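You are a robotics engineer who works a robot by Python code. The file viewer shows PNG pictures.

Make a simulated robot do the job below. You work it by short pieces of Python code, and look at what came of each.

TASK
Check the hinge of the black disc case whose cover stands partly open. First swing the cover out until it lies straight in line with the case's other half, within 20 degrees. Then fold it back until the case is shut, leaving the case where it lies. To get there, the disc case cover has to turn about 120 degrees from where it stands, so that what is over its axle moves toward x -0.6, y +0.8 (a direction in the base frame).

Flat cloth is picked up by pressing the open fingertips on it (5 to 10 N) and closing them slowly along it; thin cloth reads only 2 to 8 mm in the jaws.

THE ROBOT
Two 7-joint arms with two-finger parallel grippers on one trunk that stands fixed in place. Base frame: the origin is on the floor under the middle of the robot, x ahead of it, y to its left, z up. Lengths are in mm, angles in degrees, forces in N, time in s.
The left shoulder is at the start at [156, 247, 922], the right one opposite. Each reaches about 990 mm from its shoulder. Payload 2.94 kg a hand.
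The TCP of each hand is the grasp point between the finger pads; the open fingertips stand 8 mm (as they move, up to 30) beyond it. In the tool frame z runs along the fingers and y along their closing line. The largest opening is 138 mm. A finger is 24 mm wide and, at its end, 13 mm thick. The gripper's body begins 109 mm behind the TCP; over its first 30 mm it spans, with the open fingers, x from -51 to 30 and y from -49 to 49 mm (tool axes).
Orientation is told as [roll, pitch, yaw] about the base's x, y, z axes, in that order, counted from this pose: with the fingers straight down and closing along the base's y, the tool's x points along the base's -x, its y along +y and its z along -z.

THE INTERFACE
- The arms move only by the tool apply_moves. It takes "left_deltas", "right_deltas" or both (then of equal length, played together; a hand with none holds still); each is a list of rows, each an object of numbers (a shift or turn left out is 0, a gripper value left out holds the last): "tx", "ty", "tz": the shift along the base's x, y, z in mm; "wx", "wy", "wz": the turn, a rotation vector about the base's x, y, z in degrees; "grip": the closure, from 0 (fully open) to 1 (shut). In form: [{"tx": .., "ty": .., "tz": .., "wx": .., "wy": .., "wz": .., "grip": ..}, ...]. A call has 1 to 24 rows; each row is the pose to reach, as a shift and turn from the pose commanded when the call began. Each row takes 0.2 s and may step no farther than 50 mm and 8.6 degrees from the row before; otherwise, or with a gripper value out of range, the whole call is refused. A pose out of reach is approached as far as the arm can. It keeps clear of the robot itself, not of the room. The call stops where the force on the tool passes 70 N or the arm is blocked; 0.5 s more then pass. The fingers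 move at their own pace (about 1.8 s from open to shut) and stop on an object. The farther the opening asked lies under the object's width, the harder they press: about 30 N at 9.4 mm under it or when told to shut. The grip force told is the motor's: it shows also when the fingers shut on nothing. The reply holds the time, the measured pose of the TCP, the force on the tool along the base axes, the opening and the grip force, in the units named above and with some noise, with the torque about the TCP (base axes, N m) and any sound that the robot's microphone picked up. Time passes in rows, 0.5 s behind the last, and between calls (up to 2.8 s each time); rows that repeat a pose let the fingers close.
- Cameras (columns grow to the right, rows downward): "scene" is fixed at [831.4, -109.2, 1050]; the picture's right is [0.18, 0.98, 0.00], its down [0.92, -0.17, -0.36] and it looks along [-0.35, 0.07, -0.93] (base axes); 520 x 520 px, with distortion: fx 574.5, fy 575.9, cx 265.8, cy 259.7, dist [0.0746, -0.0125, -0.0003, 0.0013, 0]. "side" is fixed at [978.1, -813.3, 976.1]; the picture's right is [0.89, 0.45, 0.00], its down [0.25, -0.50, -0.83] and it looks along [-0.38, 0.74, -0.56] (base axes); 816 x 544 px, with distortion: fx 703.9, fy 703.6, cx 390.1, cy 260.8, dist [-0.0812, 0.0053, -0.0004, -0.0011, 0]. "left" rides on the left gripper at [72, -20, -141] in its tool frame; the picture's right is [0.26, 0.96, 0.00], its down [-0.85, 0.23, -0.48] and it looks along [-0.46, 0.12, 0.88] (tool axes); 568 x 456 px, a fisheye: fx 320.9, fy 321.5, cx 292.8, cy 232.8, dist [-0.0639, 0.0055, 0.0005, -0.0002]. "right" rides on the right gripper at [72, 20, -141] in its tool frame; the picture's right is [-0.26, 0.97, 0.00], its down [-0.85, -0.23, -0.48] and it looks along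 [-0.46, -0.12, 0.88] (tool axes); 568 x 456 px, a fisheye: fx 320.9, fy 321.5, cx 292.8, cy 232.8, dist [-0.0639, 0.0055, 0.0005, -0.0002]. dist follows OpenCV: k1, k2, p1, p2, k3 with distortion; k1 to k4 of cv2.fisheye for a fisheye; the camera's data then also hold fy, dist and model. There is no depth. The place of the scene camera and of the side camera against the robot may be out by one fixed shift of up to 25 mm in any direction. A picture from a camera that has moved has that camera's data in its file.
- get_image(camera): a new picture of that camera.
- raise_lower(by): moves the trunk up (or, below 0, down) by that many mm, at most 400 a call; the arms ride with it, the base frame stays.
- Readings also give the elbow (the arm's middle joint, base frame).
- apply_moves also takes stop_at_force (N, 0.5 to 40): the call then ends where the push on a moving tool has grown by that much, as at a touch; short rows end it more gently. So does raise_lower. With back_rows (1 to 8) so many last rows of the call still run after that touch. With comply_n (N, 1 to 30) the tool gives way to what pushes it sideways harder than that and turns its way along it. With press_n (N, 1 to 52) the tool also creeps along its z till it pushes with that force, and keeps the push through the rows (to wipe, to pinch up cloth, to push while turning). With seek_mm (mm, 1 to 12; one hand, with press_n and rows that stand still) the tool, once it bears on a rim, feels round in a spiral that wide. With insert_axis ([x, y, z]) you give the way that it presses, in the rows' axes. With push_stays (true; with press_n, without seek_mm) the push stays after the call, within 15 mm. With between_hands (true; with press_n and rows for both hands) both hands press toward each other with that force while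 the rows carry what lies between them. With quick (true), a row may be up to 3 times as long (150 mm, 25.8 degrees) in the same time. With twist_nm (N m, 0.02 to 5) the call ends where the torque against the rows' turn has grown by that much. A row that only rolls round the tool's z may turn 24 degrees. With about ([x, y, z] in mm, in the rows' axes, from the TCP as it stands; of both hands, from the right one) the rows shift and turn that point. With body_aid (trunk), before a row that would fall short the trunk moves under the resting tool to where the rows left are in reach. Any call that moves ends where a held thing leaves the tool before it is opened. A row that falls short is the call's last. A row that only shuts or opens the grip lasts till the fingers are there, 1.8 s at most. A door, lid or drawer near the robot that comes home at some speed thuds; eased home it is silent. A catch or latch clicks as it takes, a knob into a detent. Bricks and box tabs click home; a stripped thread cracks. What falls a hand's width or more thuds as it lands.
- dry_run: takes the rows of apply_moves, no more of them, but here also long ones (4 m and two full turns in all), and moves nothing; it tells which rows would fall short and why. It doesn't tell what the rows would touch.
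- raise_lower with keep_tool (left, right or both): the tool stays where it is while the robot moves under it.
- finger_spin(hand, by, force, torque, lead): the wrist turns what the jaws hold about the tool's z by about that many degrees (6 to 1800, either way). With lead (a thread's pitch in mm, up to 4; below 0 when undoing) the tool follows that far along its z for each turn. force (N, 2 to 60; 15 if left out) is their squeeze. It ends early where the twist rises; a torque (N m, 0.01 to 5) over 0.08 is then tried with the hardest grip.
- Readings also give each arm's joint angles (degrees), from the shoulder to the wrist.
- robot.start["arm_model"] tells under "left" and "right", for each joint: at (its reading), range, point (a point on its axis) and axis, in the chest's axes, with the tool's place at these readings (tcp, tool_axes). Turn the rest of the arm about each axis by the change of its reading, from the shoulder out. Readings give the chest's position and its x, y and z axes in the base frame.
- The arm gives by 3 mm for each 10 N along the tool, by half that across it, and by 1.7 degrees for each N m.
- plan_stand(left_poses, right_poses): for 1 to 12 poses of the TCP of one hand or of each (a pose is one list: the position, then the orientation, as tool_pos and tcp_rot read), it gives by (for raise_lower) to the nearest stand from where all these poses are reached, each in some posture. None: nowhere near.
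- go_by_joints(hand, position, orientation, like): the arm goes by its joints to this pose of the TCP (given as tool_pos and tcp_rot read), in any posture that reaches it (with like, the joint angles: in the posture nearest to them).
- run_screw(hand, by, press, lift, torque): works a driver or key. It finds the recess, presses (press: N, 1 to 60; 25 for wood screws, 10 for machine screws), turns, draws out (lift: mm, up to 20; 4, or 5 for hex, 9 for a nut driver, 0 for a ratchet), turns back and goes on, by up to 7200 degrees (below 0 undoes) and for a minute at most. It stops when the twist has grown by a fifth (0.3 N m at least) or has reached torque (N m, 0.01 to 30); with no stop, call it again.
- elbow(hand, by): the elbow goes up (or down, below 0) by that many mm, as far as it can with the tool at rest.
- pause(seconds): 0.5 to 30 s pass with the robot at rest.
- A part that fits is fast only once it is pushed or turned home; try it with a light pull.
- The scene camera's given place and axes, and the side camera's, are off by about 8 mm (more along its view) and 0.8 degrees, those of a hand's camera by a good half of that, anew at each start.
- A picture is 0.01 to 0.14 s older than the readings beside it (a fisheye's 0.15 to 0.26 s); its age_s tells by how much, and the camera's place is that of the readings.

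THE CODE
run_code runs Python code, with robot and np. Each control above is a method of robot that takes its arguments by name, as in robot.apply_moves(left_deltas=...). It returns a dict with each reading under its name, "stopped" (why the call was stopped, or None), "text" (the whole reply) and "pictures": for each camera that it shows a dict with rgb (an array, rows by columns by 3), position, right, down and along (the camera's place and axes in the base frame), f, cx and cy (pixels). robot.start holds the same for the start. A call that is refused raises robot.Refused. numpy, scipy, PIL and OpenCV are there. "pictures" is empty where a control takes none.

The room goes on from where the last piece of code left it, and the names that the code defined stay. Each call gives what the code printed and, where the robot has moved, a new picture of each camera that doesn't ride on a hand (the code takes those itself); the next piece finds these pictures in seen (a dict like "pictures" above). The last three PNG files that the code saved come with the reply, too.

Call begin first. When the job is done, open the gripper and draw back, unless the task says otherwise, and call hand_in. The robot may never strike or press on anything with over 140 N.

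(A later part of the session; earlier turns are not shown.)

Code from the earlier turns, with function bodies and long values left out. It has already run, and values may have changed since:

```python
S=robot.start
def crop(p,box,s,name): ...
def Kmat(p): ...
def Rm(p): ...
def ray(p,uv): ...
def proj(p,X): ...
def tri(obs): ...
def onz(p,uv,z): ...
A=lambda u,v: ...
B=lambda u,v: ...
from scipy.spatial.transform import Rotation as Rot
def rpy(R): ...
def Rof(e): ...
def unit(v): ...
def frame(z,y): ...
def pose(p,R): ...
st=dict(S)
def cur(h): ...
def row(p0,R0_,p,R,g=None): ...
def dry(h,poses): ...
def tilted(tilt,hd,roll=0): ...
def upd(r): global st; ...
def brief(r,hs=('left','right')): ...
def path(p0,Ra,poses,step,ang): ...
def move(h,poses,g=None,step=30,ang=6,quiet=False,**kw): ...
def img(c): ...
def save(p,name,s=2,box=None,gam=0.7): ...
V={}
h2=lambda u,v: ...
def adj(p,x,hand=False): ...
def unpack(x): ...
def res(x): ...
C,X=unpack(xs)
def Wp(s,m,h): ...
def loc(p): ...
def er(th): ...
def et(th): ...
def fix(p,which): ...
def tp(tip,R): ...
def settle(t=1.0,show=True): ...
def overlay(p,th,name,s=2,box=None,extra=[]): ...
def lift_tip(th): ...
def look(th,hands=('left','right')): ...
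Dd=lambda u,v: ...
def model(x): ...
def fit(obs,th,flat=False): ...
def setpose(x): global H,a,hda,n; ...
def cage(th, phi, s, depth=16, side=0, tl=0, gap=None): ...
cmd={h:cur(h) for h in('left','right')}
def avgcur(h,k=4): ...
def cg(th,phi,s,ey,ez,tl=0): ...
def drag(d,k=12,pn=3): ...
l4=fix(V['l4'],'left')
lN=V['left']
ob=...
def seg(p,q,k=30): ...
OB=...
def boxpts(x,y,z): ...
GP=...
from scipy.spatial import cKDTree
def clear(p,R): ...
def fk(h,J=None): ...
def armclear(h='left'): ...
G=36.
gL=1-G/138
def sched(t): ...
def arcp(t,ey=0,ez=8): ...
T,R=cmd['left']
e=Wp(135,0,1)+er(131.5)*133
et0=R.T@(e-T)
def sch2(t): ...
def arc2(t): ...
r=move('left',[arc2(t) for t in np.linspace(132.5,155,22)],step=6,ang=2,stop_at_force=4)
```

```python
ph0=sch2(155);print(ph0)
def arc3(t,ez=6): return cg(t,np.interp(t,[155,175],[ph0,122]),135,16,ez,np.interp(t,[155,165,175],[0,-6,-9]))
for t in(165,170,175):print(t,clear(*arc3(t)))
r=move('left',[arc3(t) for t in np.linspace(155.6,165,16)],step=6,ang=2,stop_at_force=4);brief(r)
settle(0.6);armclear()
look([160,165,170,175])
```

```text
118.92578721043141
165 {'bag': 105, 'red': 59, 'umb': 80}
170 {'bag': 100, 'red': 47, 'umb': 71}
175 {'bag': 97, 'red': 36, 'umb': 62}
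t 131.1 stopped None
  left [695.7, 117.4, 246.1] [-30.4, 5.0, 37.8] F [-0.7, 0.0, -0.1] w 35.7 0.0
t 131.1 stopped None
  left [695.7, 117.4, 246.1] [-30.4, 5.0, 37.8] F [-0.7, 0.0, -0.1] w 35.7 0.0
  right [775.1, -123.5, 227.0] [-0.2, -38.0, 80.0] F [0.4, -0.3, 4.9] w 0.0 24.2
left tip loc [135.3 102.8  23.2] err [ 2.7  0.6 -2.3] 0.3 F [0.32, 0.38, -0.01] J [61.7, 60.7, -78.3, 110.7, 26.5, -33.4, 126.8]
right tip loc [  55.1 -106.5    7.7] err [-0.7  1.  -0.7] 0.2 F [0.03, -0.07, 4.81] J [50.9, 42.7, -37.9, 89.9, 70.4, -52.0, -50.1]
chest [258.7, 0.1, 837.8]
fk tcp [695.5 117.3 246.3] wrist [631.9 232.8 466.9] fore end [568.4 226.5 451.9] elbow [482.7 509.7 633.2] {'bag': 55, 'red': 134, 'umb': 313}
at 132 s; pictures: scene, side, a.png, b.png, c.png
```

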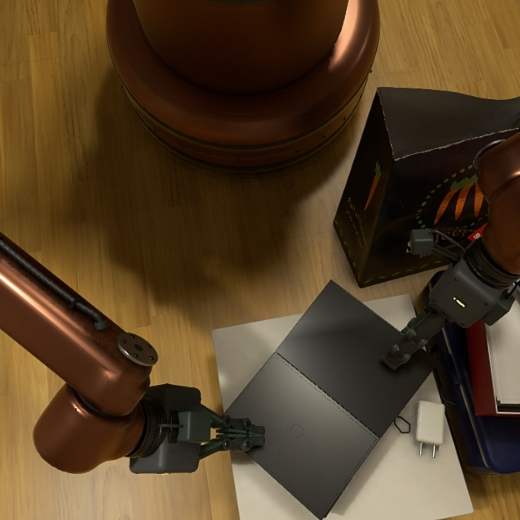

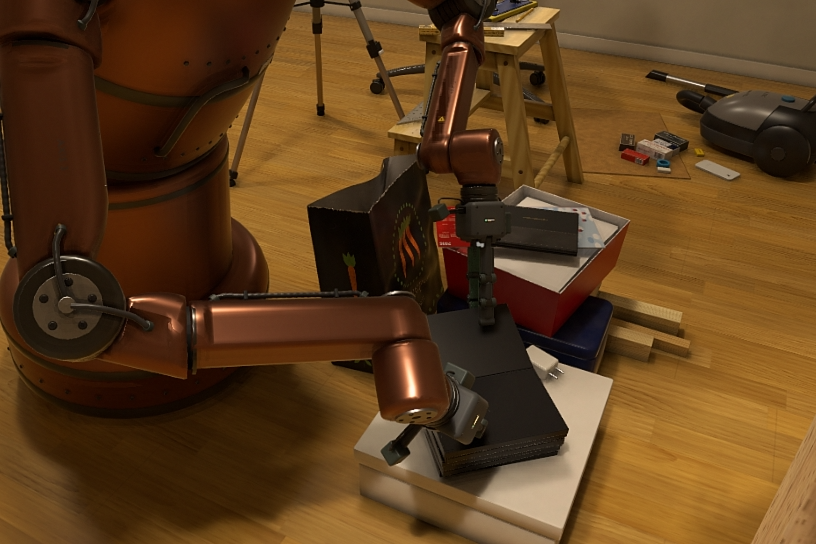

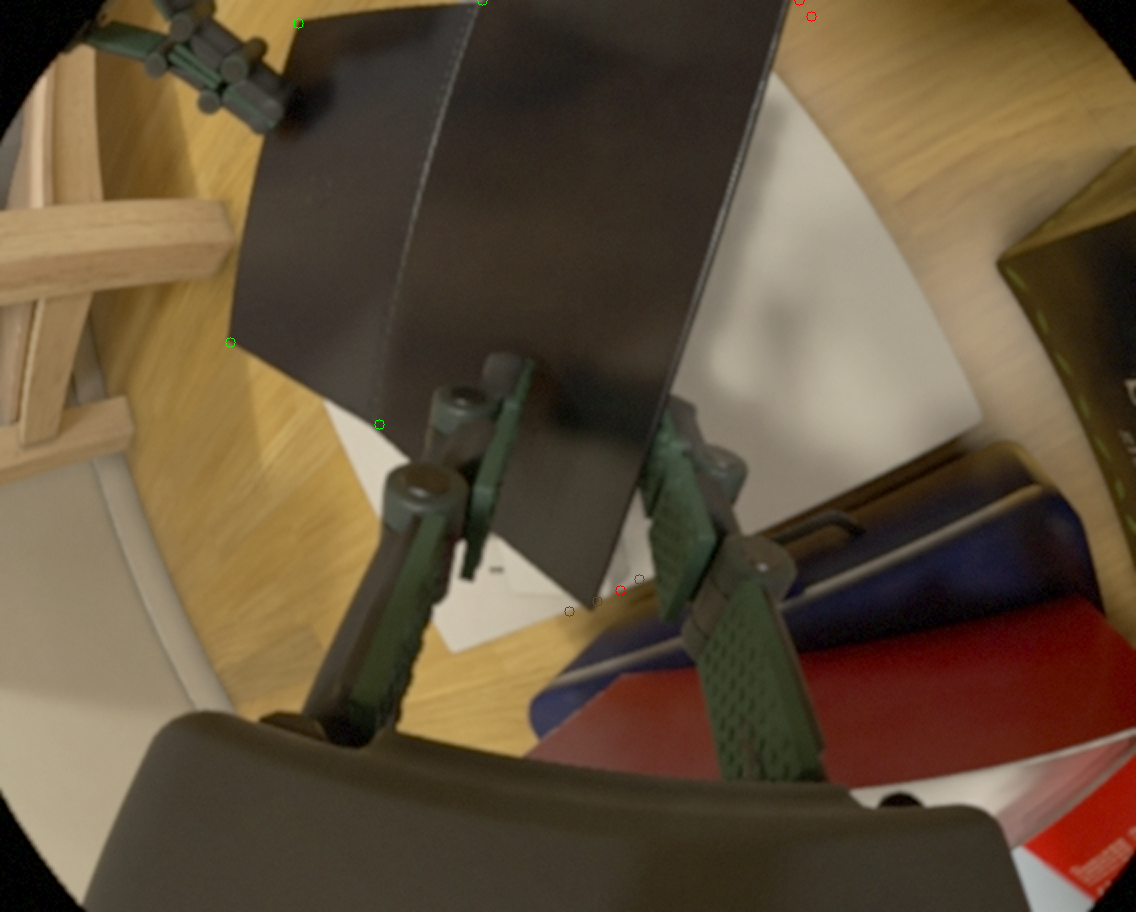

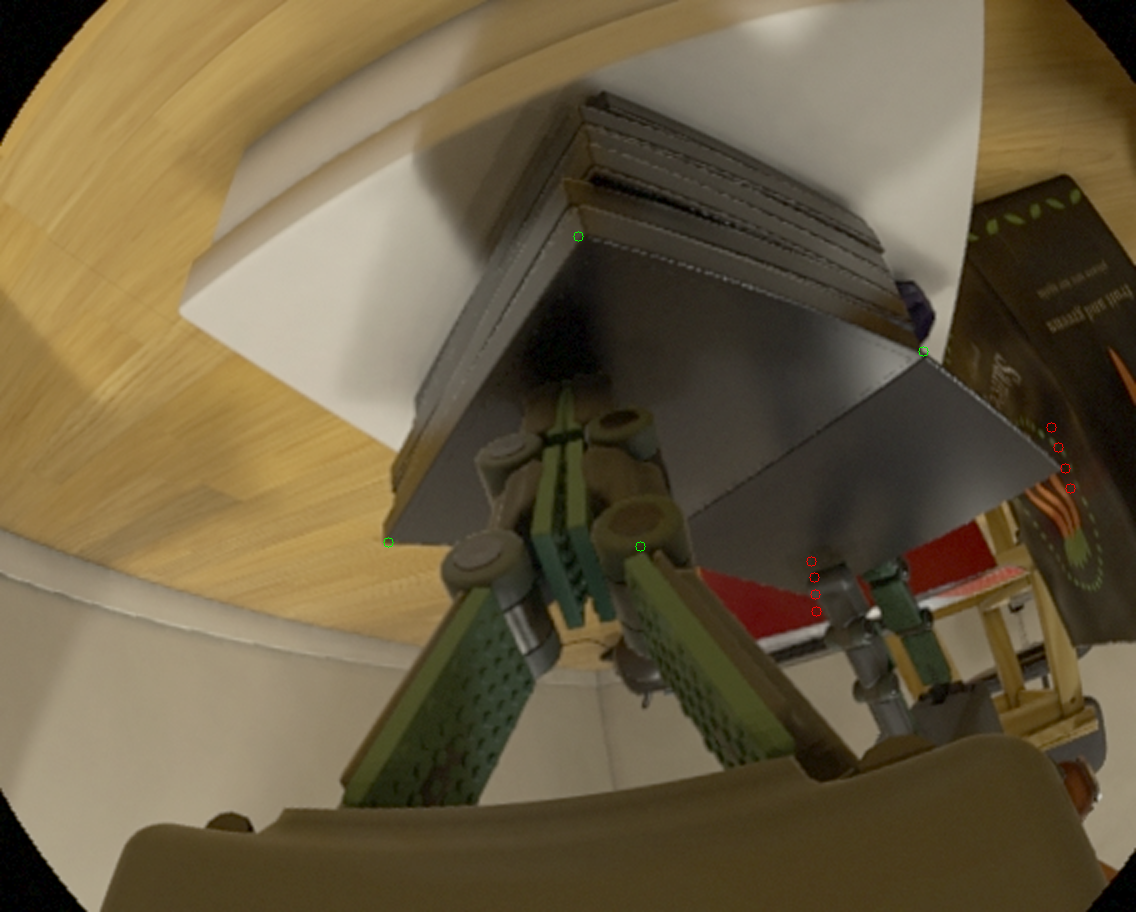

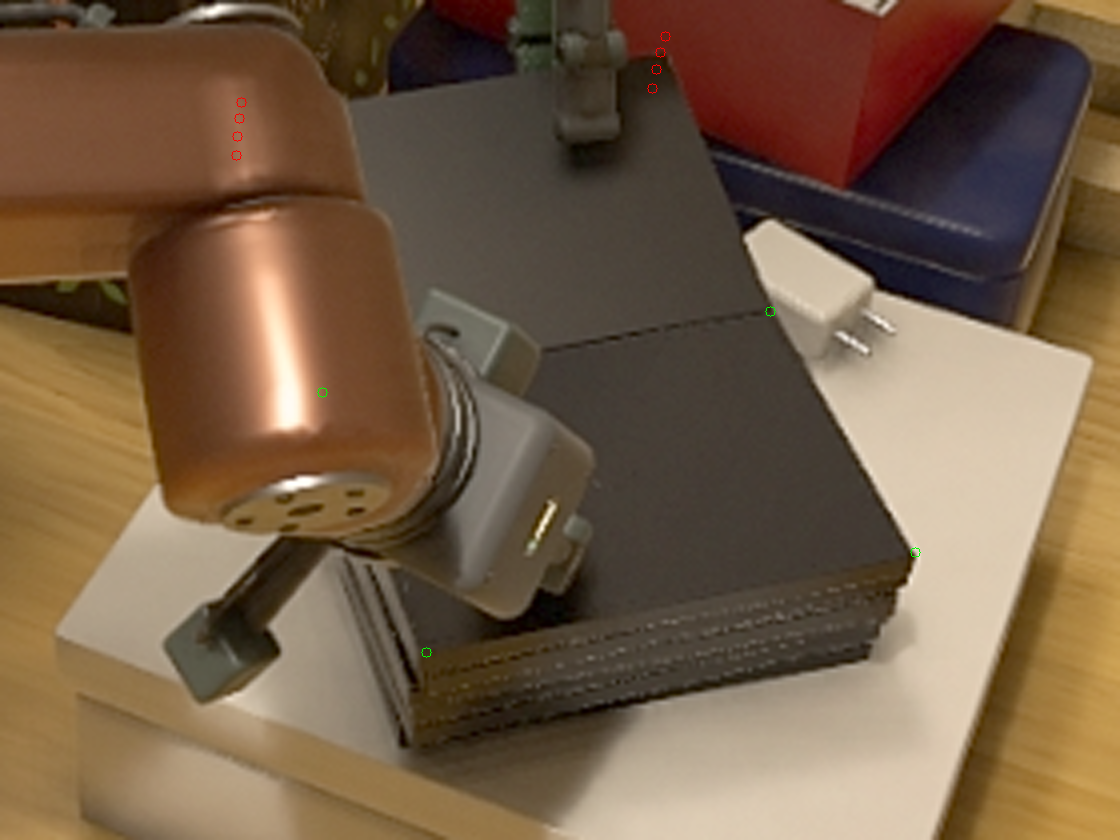

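```python
def arc4(t): return arc3(t,np.interp(t,[165,175],[6,7.5]))
r=move('left',[arc4(t) for t in np.linspace(165.6,175,16)],step=6,ang=2,stop_at_force=3);brief(r)
settle(1.5);armclear()
look([170,175,180])
```

```text
t 135.4 stopped None
  left [693.0, 120.9, 224.2] [-32.2, 7.6, 35.8] F [-1.1, 0.8, 0.5] w 35.7 0.4
t 135.4 stopped None
  left [693.0, 120.9, 224.2] [-32.2, 7.6, 35.8] F [-1.1, 0.8, 0.5] w 35.7 0.4
  right [775.2, -123.7, 227.0] [-0.2, -38.0, 80.0] F [1.2, 0.1, 4.5] w 0.0 23.6
left tip loc [134.6 107.9   3.5] err [ 2.6  1.  -1.3] 0.1 F [-0.42, 0.54, 0.23] J [61.2, 60.1, -79.4, 106.4, 30.3, -26.5, 122.0]
right tip loc [  55.  -106.7    7.7] err [-0.6  0.8 -0.7] 0.2 F [0.35, -0.37, 4.62] J [50.9, 42.7, -37.9, 89.9, 70.4, -52.0, -50.1]
chest [258.7, 0.1, 837.8]
fk tcp [692.4 121.  224.3] wrist [636.1 249.1 439.9] fore end [572.2 239.3 429. ] elbow [480.6 507.9 628.7] {'bag': 43, 'red': 111, 'umb': 296}
at 137 s; pictures: scene, side, a.png, b.png, c.png
```

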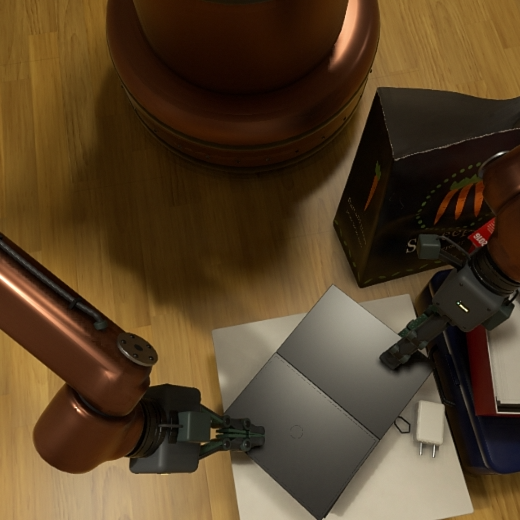

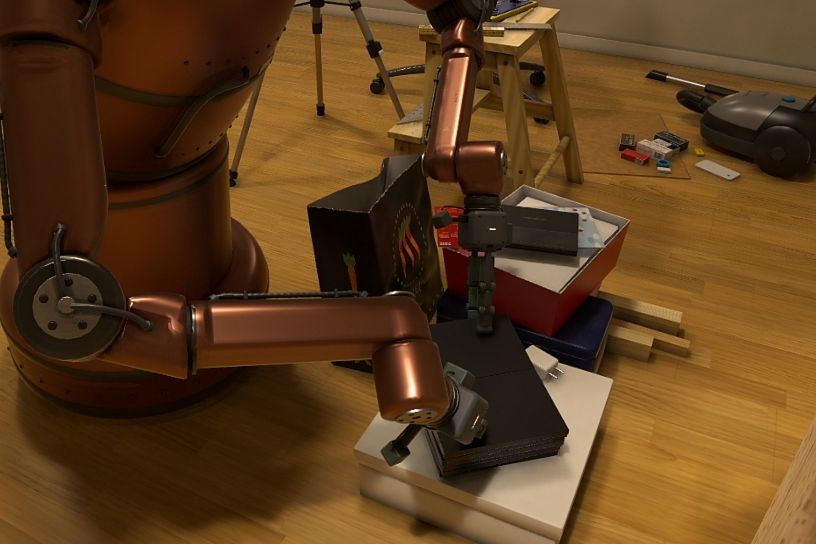

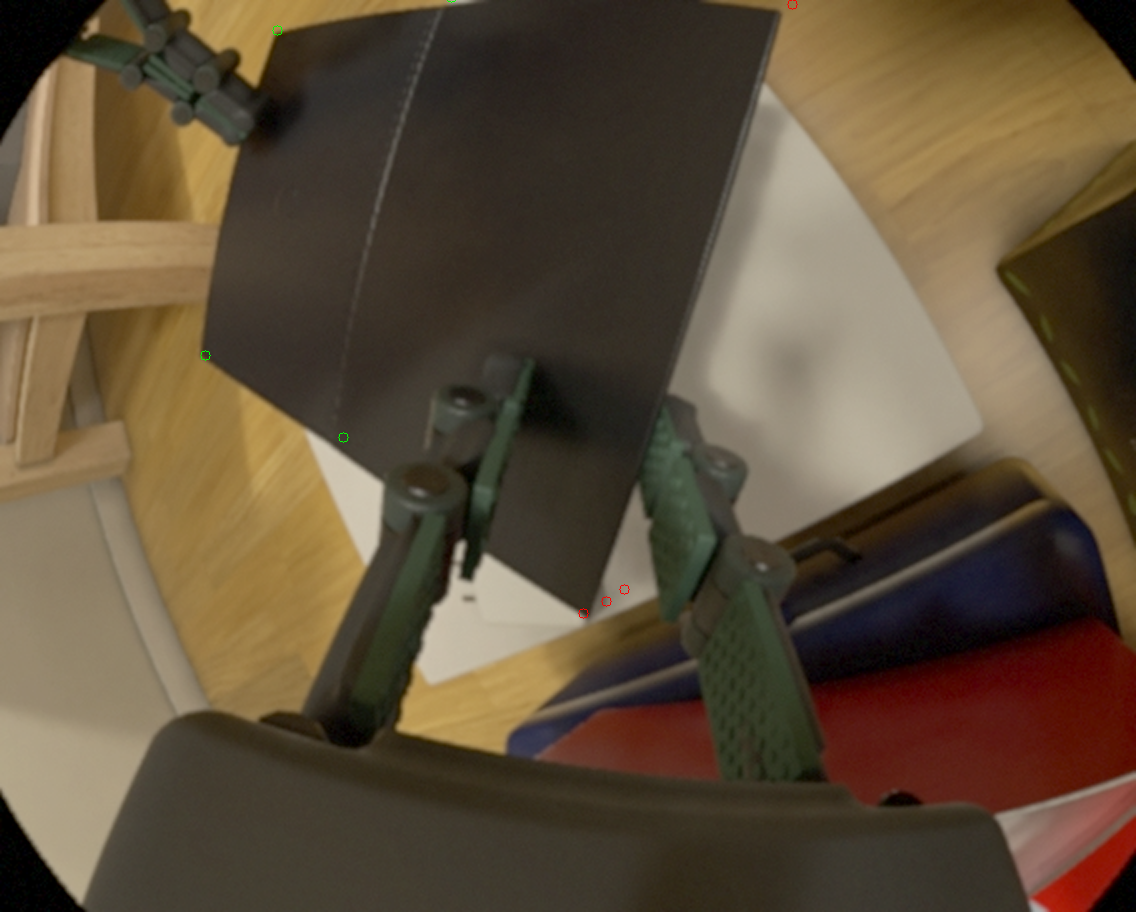

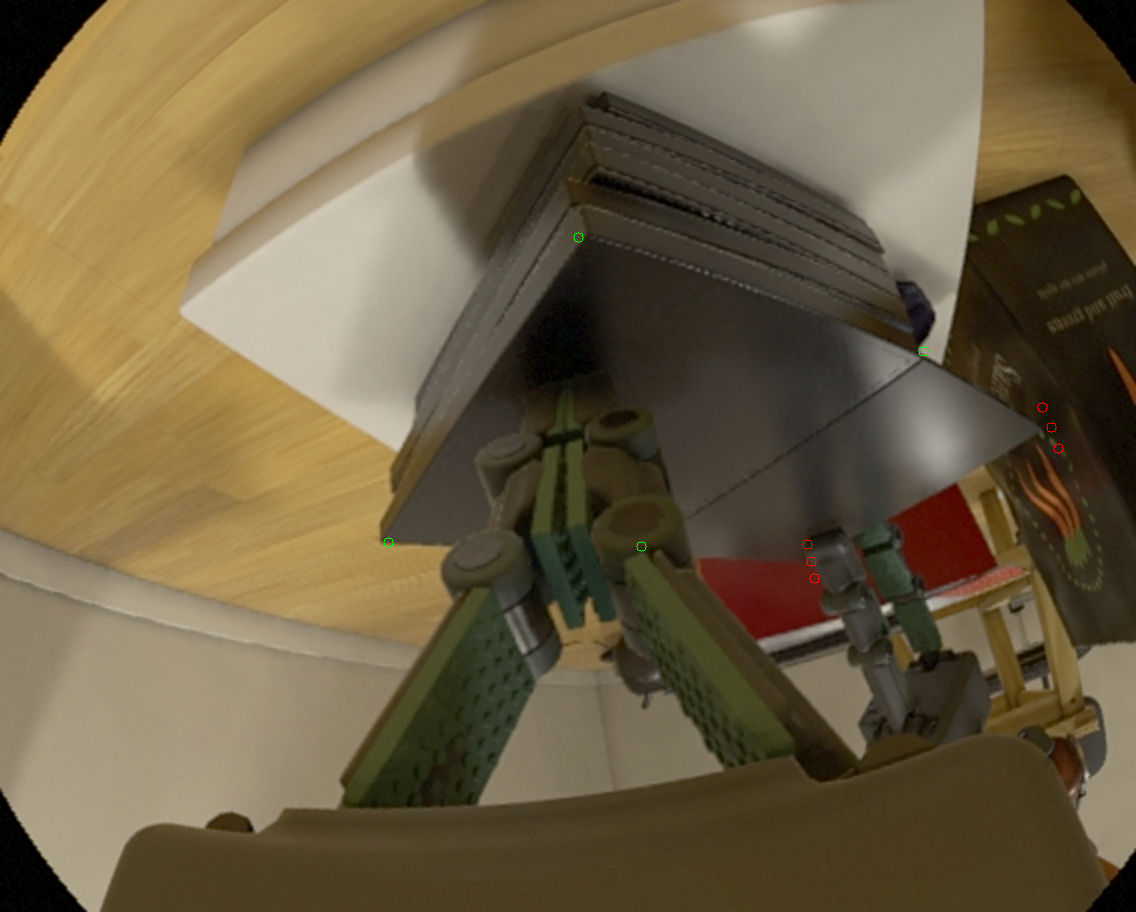

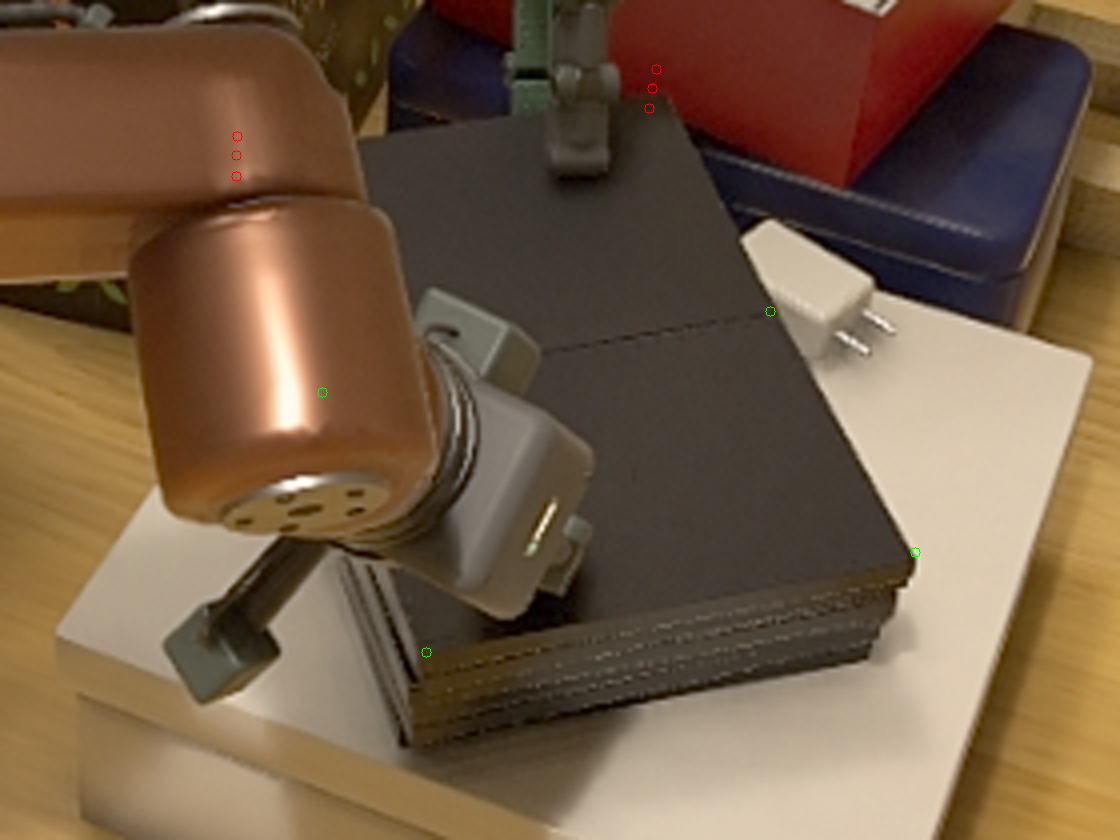

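```python
V['scene']=fix(img('scene'),'scene')
obs=[('baseL',V['right'],h2(585,236)),('baseR',V['right'],h2(381,541)),('hinL',V['right'],h2(921,357)),('covL',V['right'],h2(1042,429)),
('baseR',V['side'],Dd(917,559)),('covR',V['side'],Dd(664,97)),('covR',V['left'],h2(587,618)),('covL',V['left'],h2(779,13)),('baseL',V['left'],h2(276,32)),('baseR',V['left'],h2(200,355)),('covL',V['scene'],(333.5,285)),('hinL',V['scene'],(276,352.5)),('hinR',V['scene'],(379,440))]
x=fit(obs,175,True);x2=fit(obs,175);setpose(x);th=x[6]
T,R=cmd['left'];e=Wp(135,0,1)+er(th)*133;print('edge in cmd tool',R.T@(e-T))
T,R=avgcur('left');print('edge in measured tool',R.T@(e-T),T-cmd['left'][0])
```

```text
ds,dm,dh, rot, theta [  1.4  -1.7  -0.   -0.   -0.   -1.7 176.3] rms 1.21
ds,dm,dh, rot, theta [  1.6  -1.4  -0.6  -0.7  -0.4  -1.7 175. ] rms 1.06
[668.9 -59.  198. ] [0.8 0.6 0. ] 38.86593684749678
edge in cmd tool [-7.7 15.2 10.2]
edge in measured tool [-4.9 15.3  9.2] [ 2.6  1.  -1.3]
at 137 s; pictures: none, as the robot has not moved
```

```python
sB=127.5
def back(t):
    phi=np.interp(t,[90,131.5,155,176.3],[92,106,119,122]);tl=np.interp(t,[155,165,176.3],[0,-6,-9])
    return cg(t,phi,sB,np.interp(t,[165,176.3],[15.8,15.2]),np.interp(t,[120,150,170,176.3],[6,10,11,10.2]),tl)
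print(back(176.3)[0]-cmd['left'][0])
r=move('left',[back(t) for t in np.linspace(175.3,150,24)],step=6,ang=2,stop_at_force=4);brief(r)
settle(0.6);armclear()
look([145,150,155])
```

```text
[ 0.2 -0.4 -1.2]
t 142.1 stopped None
  left [703.5, 105.8, 281.6] [-26.3, -0.1, 39.1] F [-0.7, 0.1, -0.6] w 35.7 0.8
t 142.1 stopped None
  left [703.5, 105.8, 281.6] [-26.3, -0.1, 39.1] F [-0.7, 0.1, -0.6] w 35.7 0.8
  right [775.2, -123.7, 226.9] [-0.2, -38.0, 80.0] F [-1.1, -0.9, 6.0] w 0.0 24.5
left tip loc [130.5  94.5  59.5] err [1.6 2.6 0.2] 0.3 F [-0.17, 0.07, -0.08] J [67.3, 60.1, -80.5, 116.7, 24.3, -46.6, 132.5]
right tip loc [  54.7 -106.2    7.6] err [-0.6  0.8 -0.8] 0.2 F [-0.07, 0.26, 5.14] J [50.9, 42.7, -37.9, 90.0, 70.4, -52.0, -50.1]
chest [259.0, 0.1, 837.6]
fk tcp [704.1 104.8 281.9] wrist [631.5 192.9 512.2] fore end [569.  193.1 492.3] elbow [508.2 499.  644.6] {'bag': 86, 'red': 175, 'umb': 337}
at 143 s; pictures: scene, side, a.png, b.png, c.png
```

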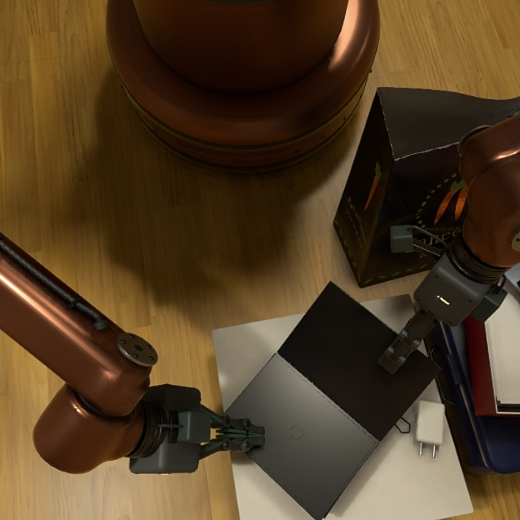

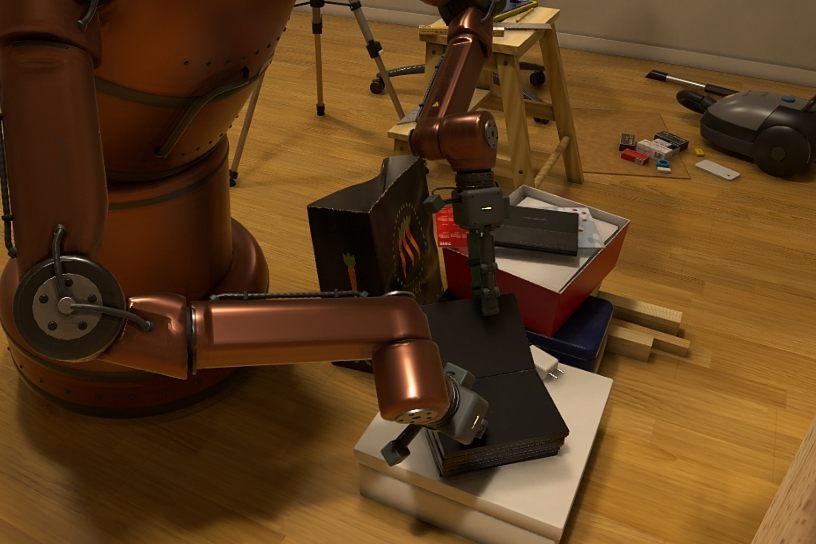

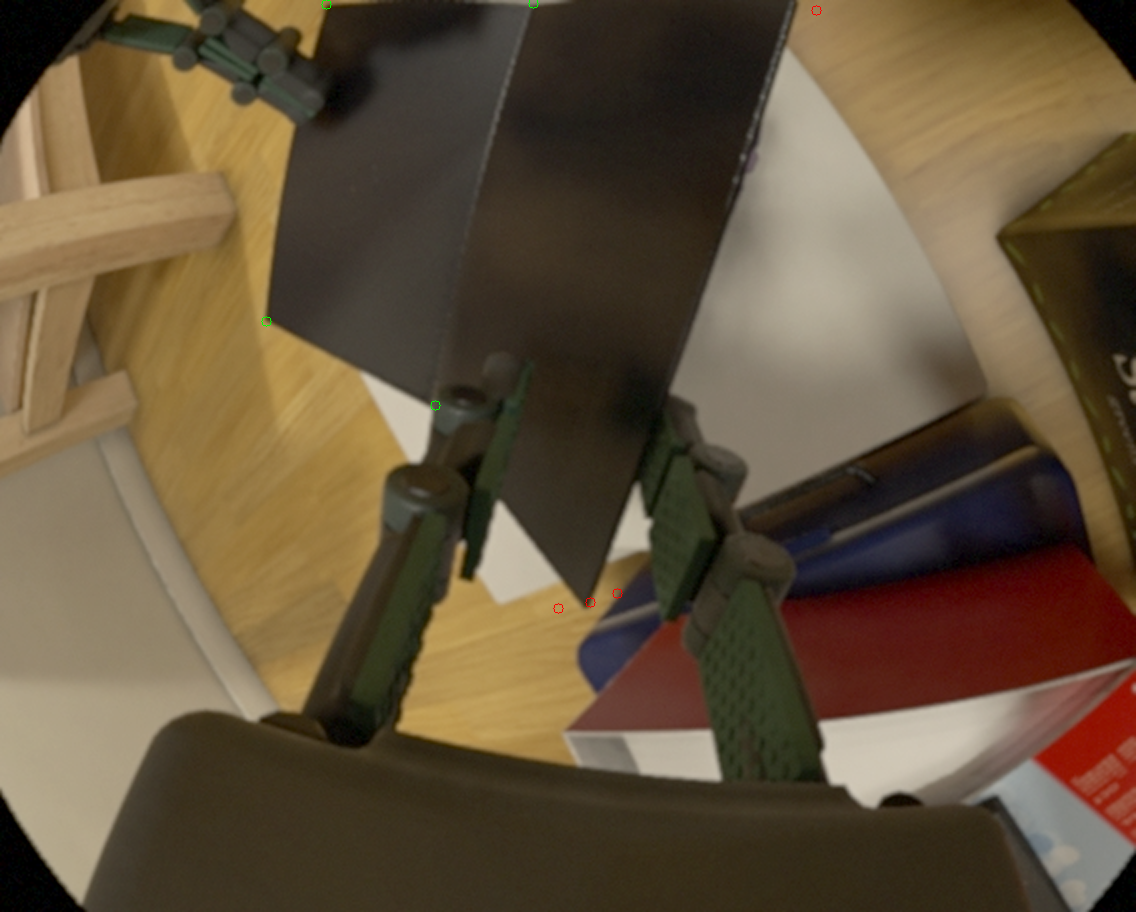

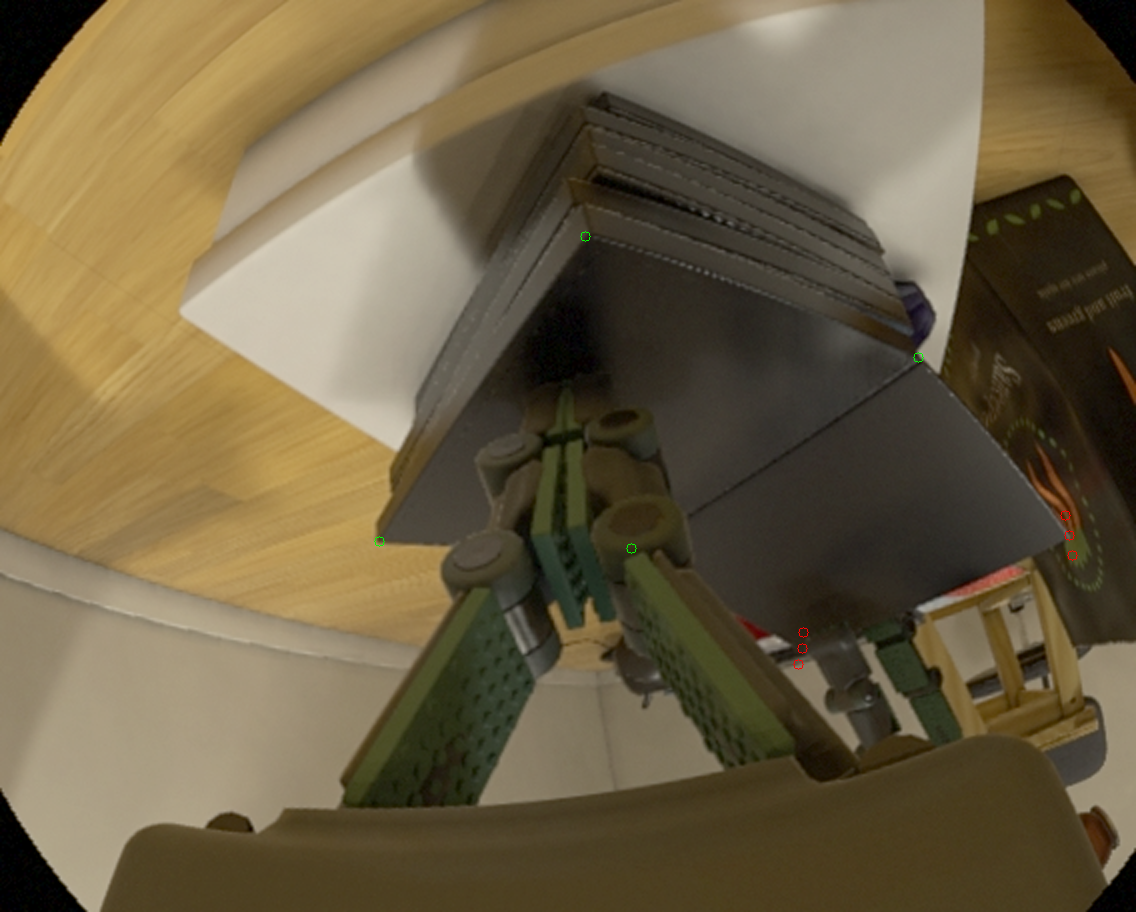

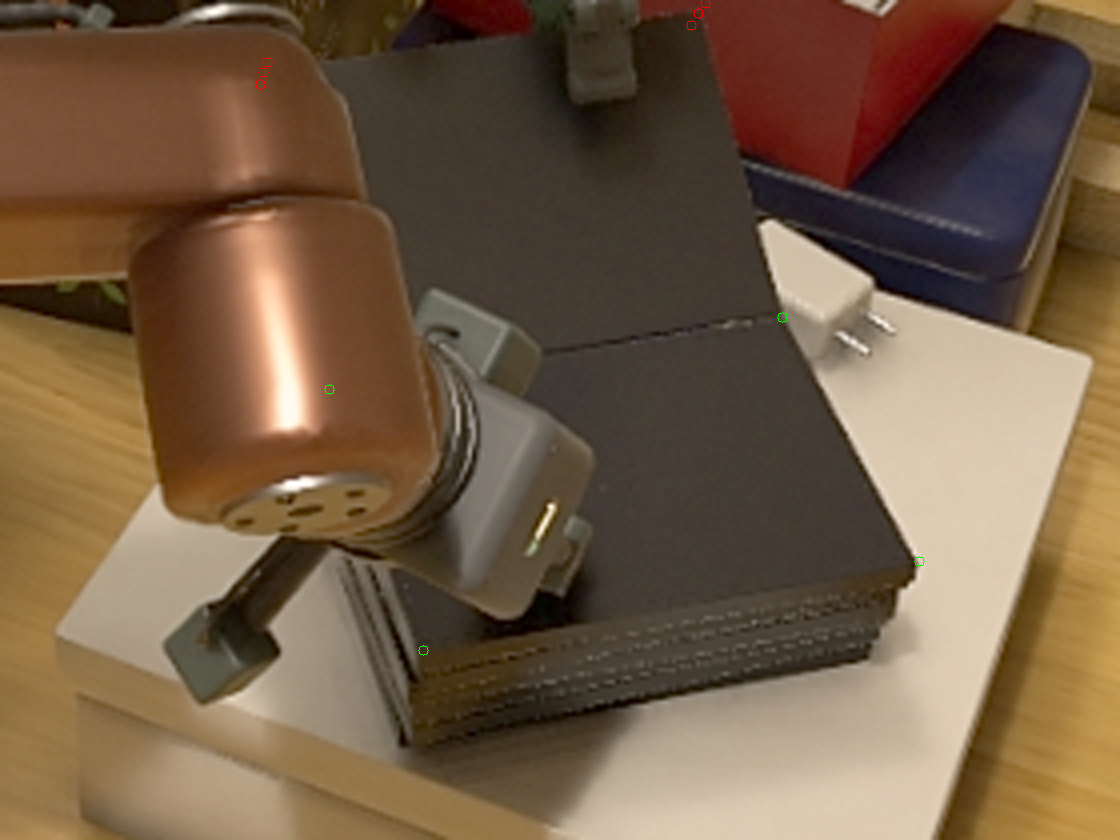

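```python
r=move('left',[back(t) for t in np.linspace(148.7,120,24)],step=6,ang=2,stop_at_force=4)
if not r['stopped']:
    r=move('left',[back(t) for t in np.linspace(118.7,90,24)],step=6,ang=2,stop_at_force=4)
brief(r);settle(0.6)
look([85,90,95])
```

```text
t 148.0 stopped None
  left [736.4, 62.4, 322.5] [-12.0, 0.0, 39.0] F [-0.3, 0.1, 0.1] w 35.7 0.1
t 153.4 stopped None
  left [778.6, 10.6, 337.5] [-1.8, 0.0, 38.9] F [-0.6, -0.2, 0.0] w 35.7 0.1
t 153.4 stopped None
  left [778.6, 10.6, 337.5] [-1.8, 0.0, 38.9] F [-0.6, -0.2, 0.0] w 35.7 0.1
  right [776.0, -124.0, 226.6] [0.1, -37.9, 79.8] F [-0.4, -1.0, 5.7] w 0.0 23.6
left tip loc [128.7 -15.3 112.3] err [ 0.3  1.6 -1.2] 0.2 F [0.25, 0.34, 0.12] J [97.4, 39.4, -86.0, 98.0, 66.5, -71.8, 123.9]
right tip loc [  55.1 -107.1    7.3] err [ 0.3  0.4 -1.1] 0.1 F [-0.19, 0.39, 5.91] J [50.7, 42.9, -37.9, 90.3, 70.1, -52.1, -49.6]
chest [261.0, -0.0, 837.6]
at 154 s; pictures: scene, side, a.png, b.png, c.png
```

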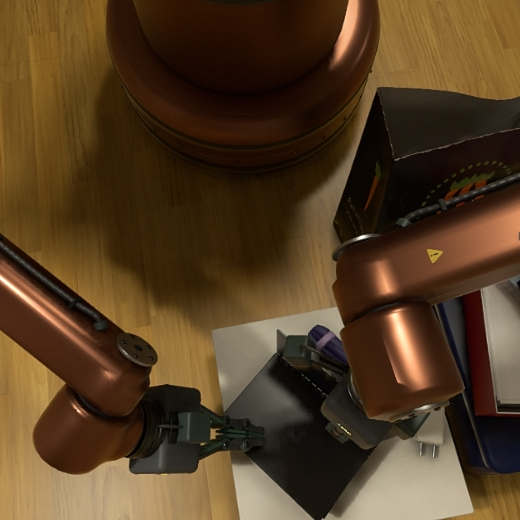

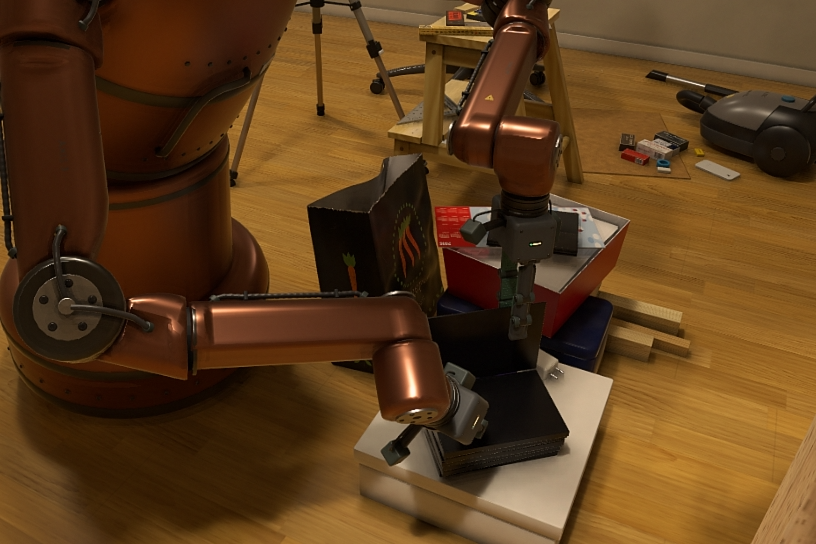

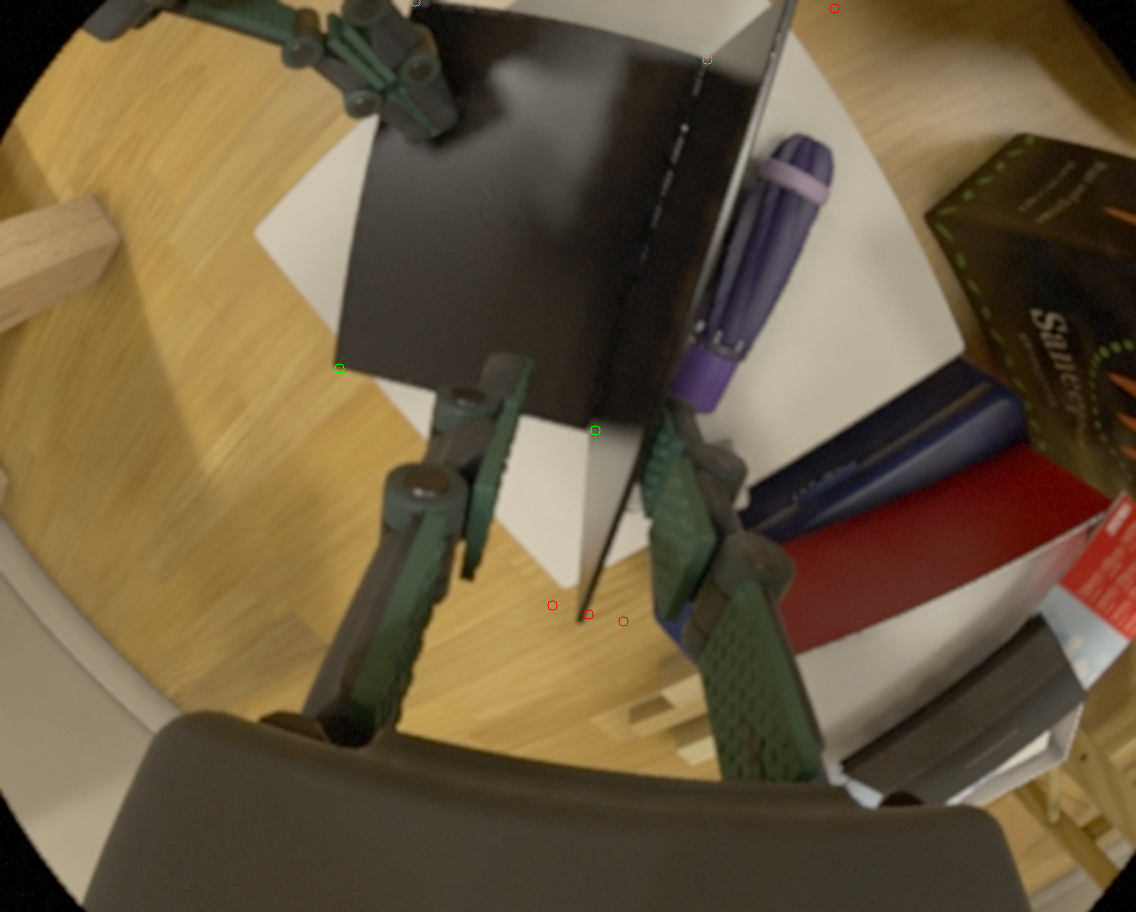

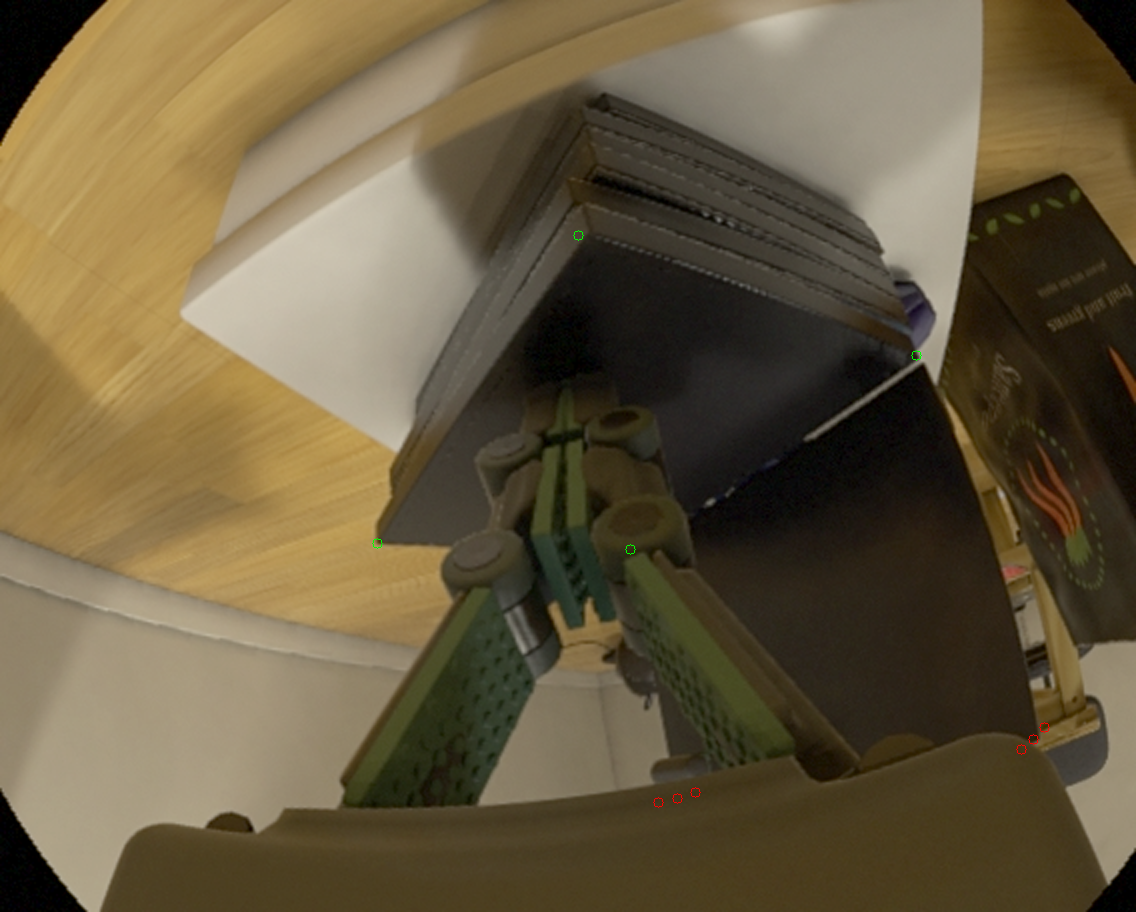

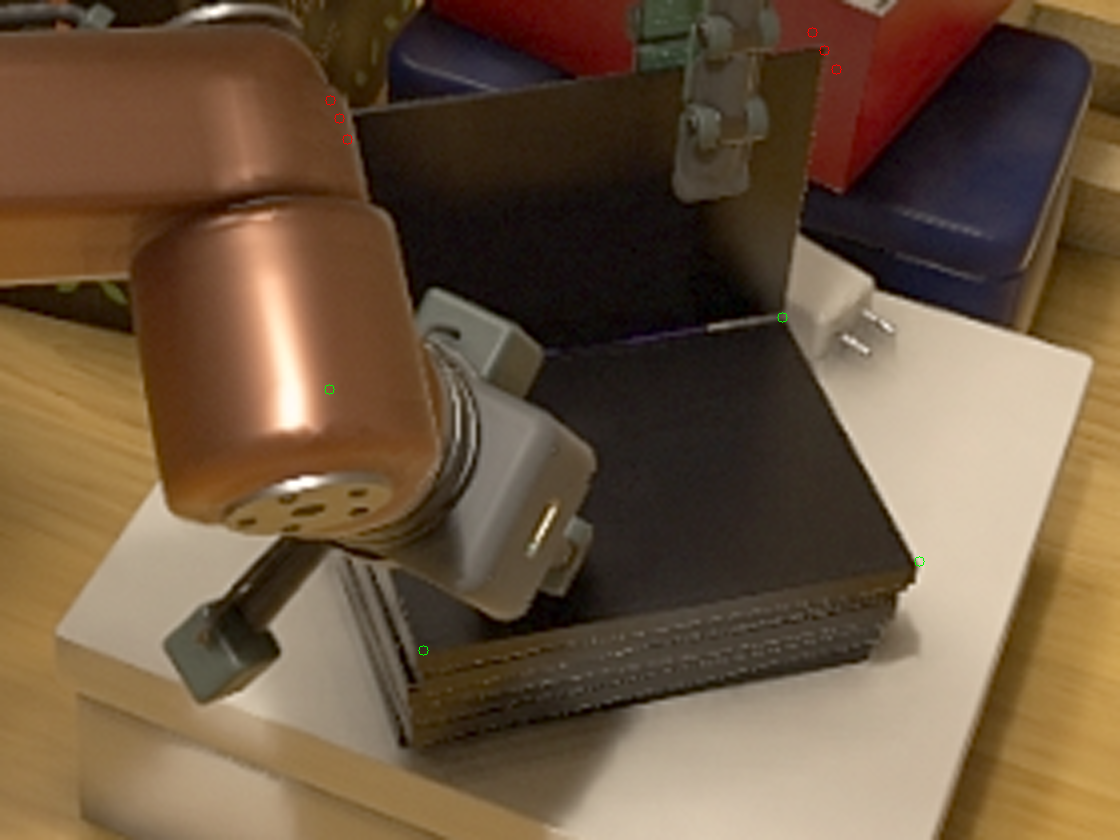

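```python
r=move('left',[cg(90,92,sB,4,5),cg(90,92,150,4,4),cg(90,92,150,15,4)],step=3)
def cl(t): return cg(t,92,150,np.interp(t,[56,75,90],[-15.5,0,15]),np.interp(t,[50,70,90],[3,5,4]))
print(dry('left',[cl(t) for t in np.linspace(88,28,24)]))
r=move('left',[cl(t) for t in np.linspace(88.8,66,20)],step=6,ang=2,stop_at_force=4)
if not r['stopped']:
    r=move('left',[cl(t) for t in np.linspace(65,48,20)],step=6,ang=2,stop_at_force=4)
brief(r);settle(0.6)
look([43,48,53,58])
```

```text
t 158.1 stopped None
  left [796.8, 25.2, 336.0] [-1.6, -0.3, 39.1] F [0.3, 0.0, -0.4] w 35.7 0.0
left hand would fall short: row 20, 21, 22, 23, 24 (row 20: the arm is stretched; short by 8.0 mm and 0.0 degrees; no clear posture reaches the last pose from here; it does with the tool turned by [-3.0, -30.0, 1.0] degrees about the base axes; with body_aid the robot looks for a place from which the rows are in reach)
t 163.2 stopped None
  left [816.6, 0.7, 324.7] [-1.5, -0.2, 38.9] F [0.8, 0.4, -0.5] w 35.7 0.1
t 167.8 stopped None
  left [833.2, -22.5, 299.8] [-1.2, -0.2, 38.9] F [0.1, 0.3, 0.5] w 35.7 0.4
t 167.8 stopped None
  left [833.2, -22.5, 299.8] [-1.2, -0.2, 38.9] F [0.1, 0.3, 0.5] w 35.7 0.4
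  right [776.0, -123.8, 226.7] [0.0, -37.9, 79.8] F [-0.1, 1.0, 5.0] w 0.0 23.5
left tip loc [150.4 -74.9  74.9] err [ 1.  -0.4 -0.4] 0.8 F [0.21, -0.18, 0.17] J [97.9, 28.8, -85.5, 77.2, 70.0, -68.9, 113.6]
right tip loc [  55.2 -106.7    7.4] err [ 0.1  0.7 -1. ] 0.1 F [-0.48, 0.26, 4.35] J [50.8, 42.9, -37.9, 90.5, 70.0, -52.2, -49.4]
chest [262.0, -0.1, 838.2]
at 168 s; pictures: scene, side, a.png, b.png, c.png
```

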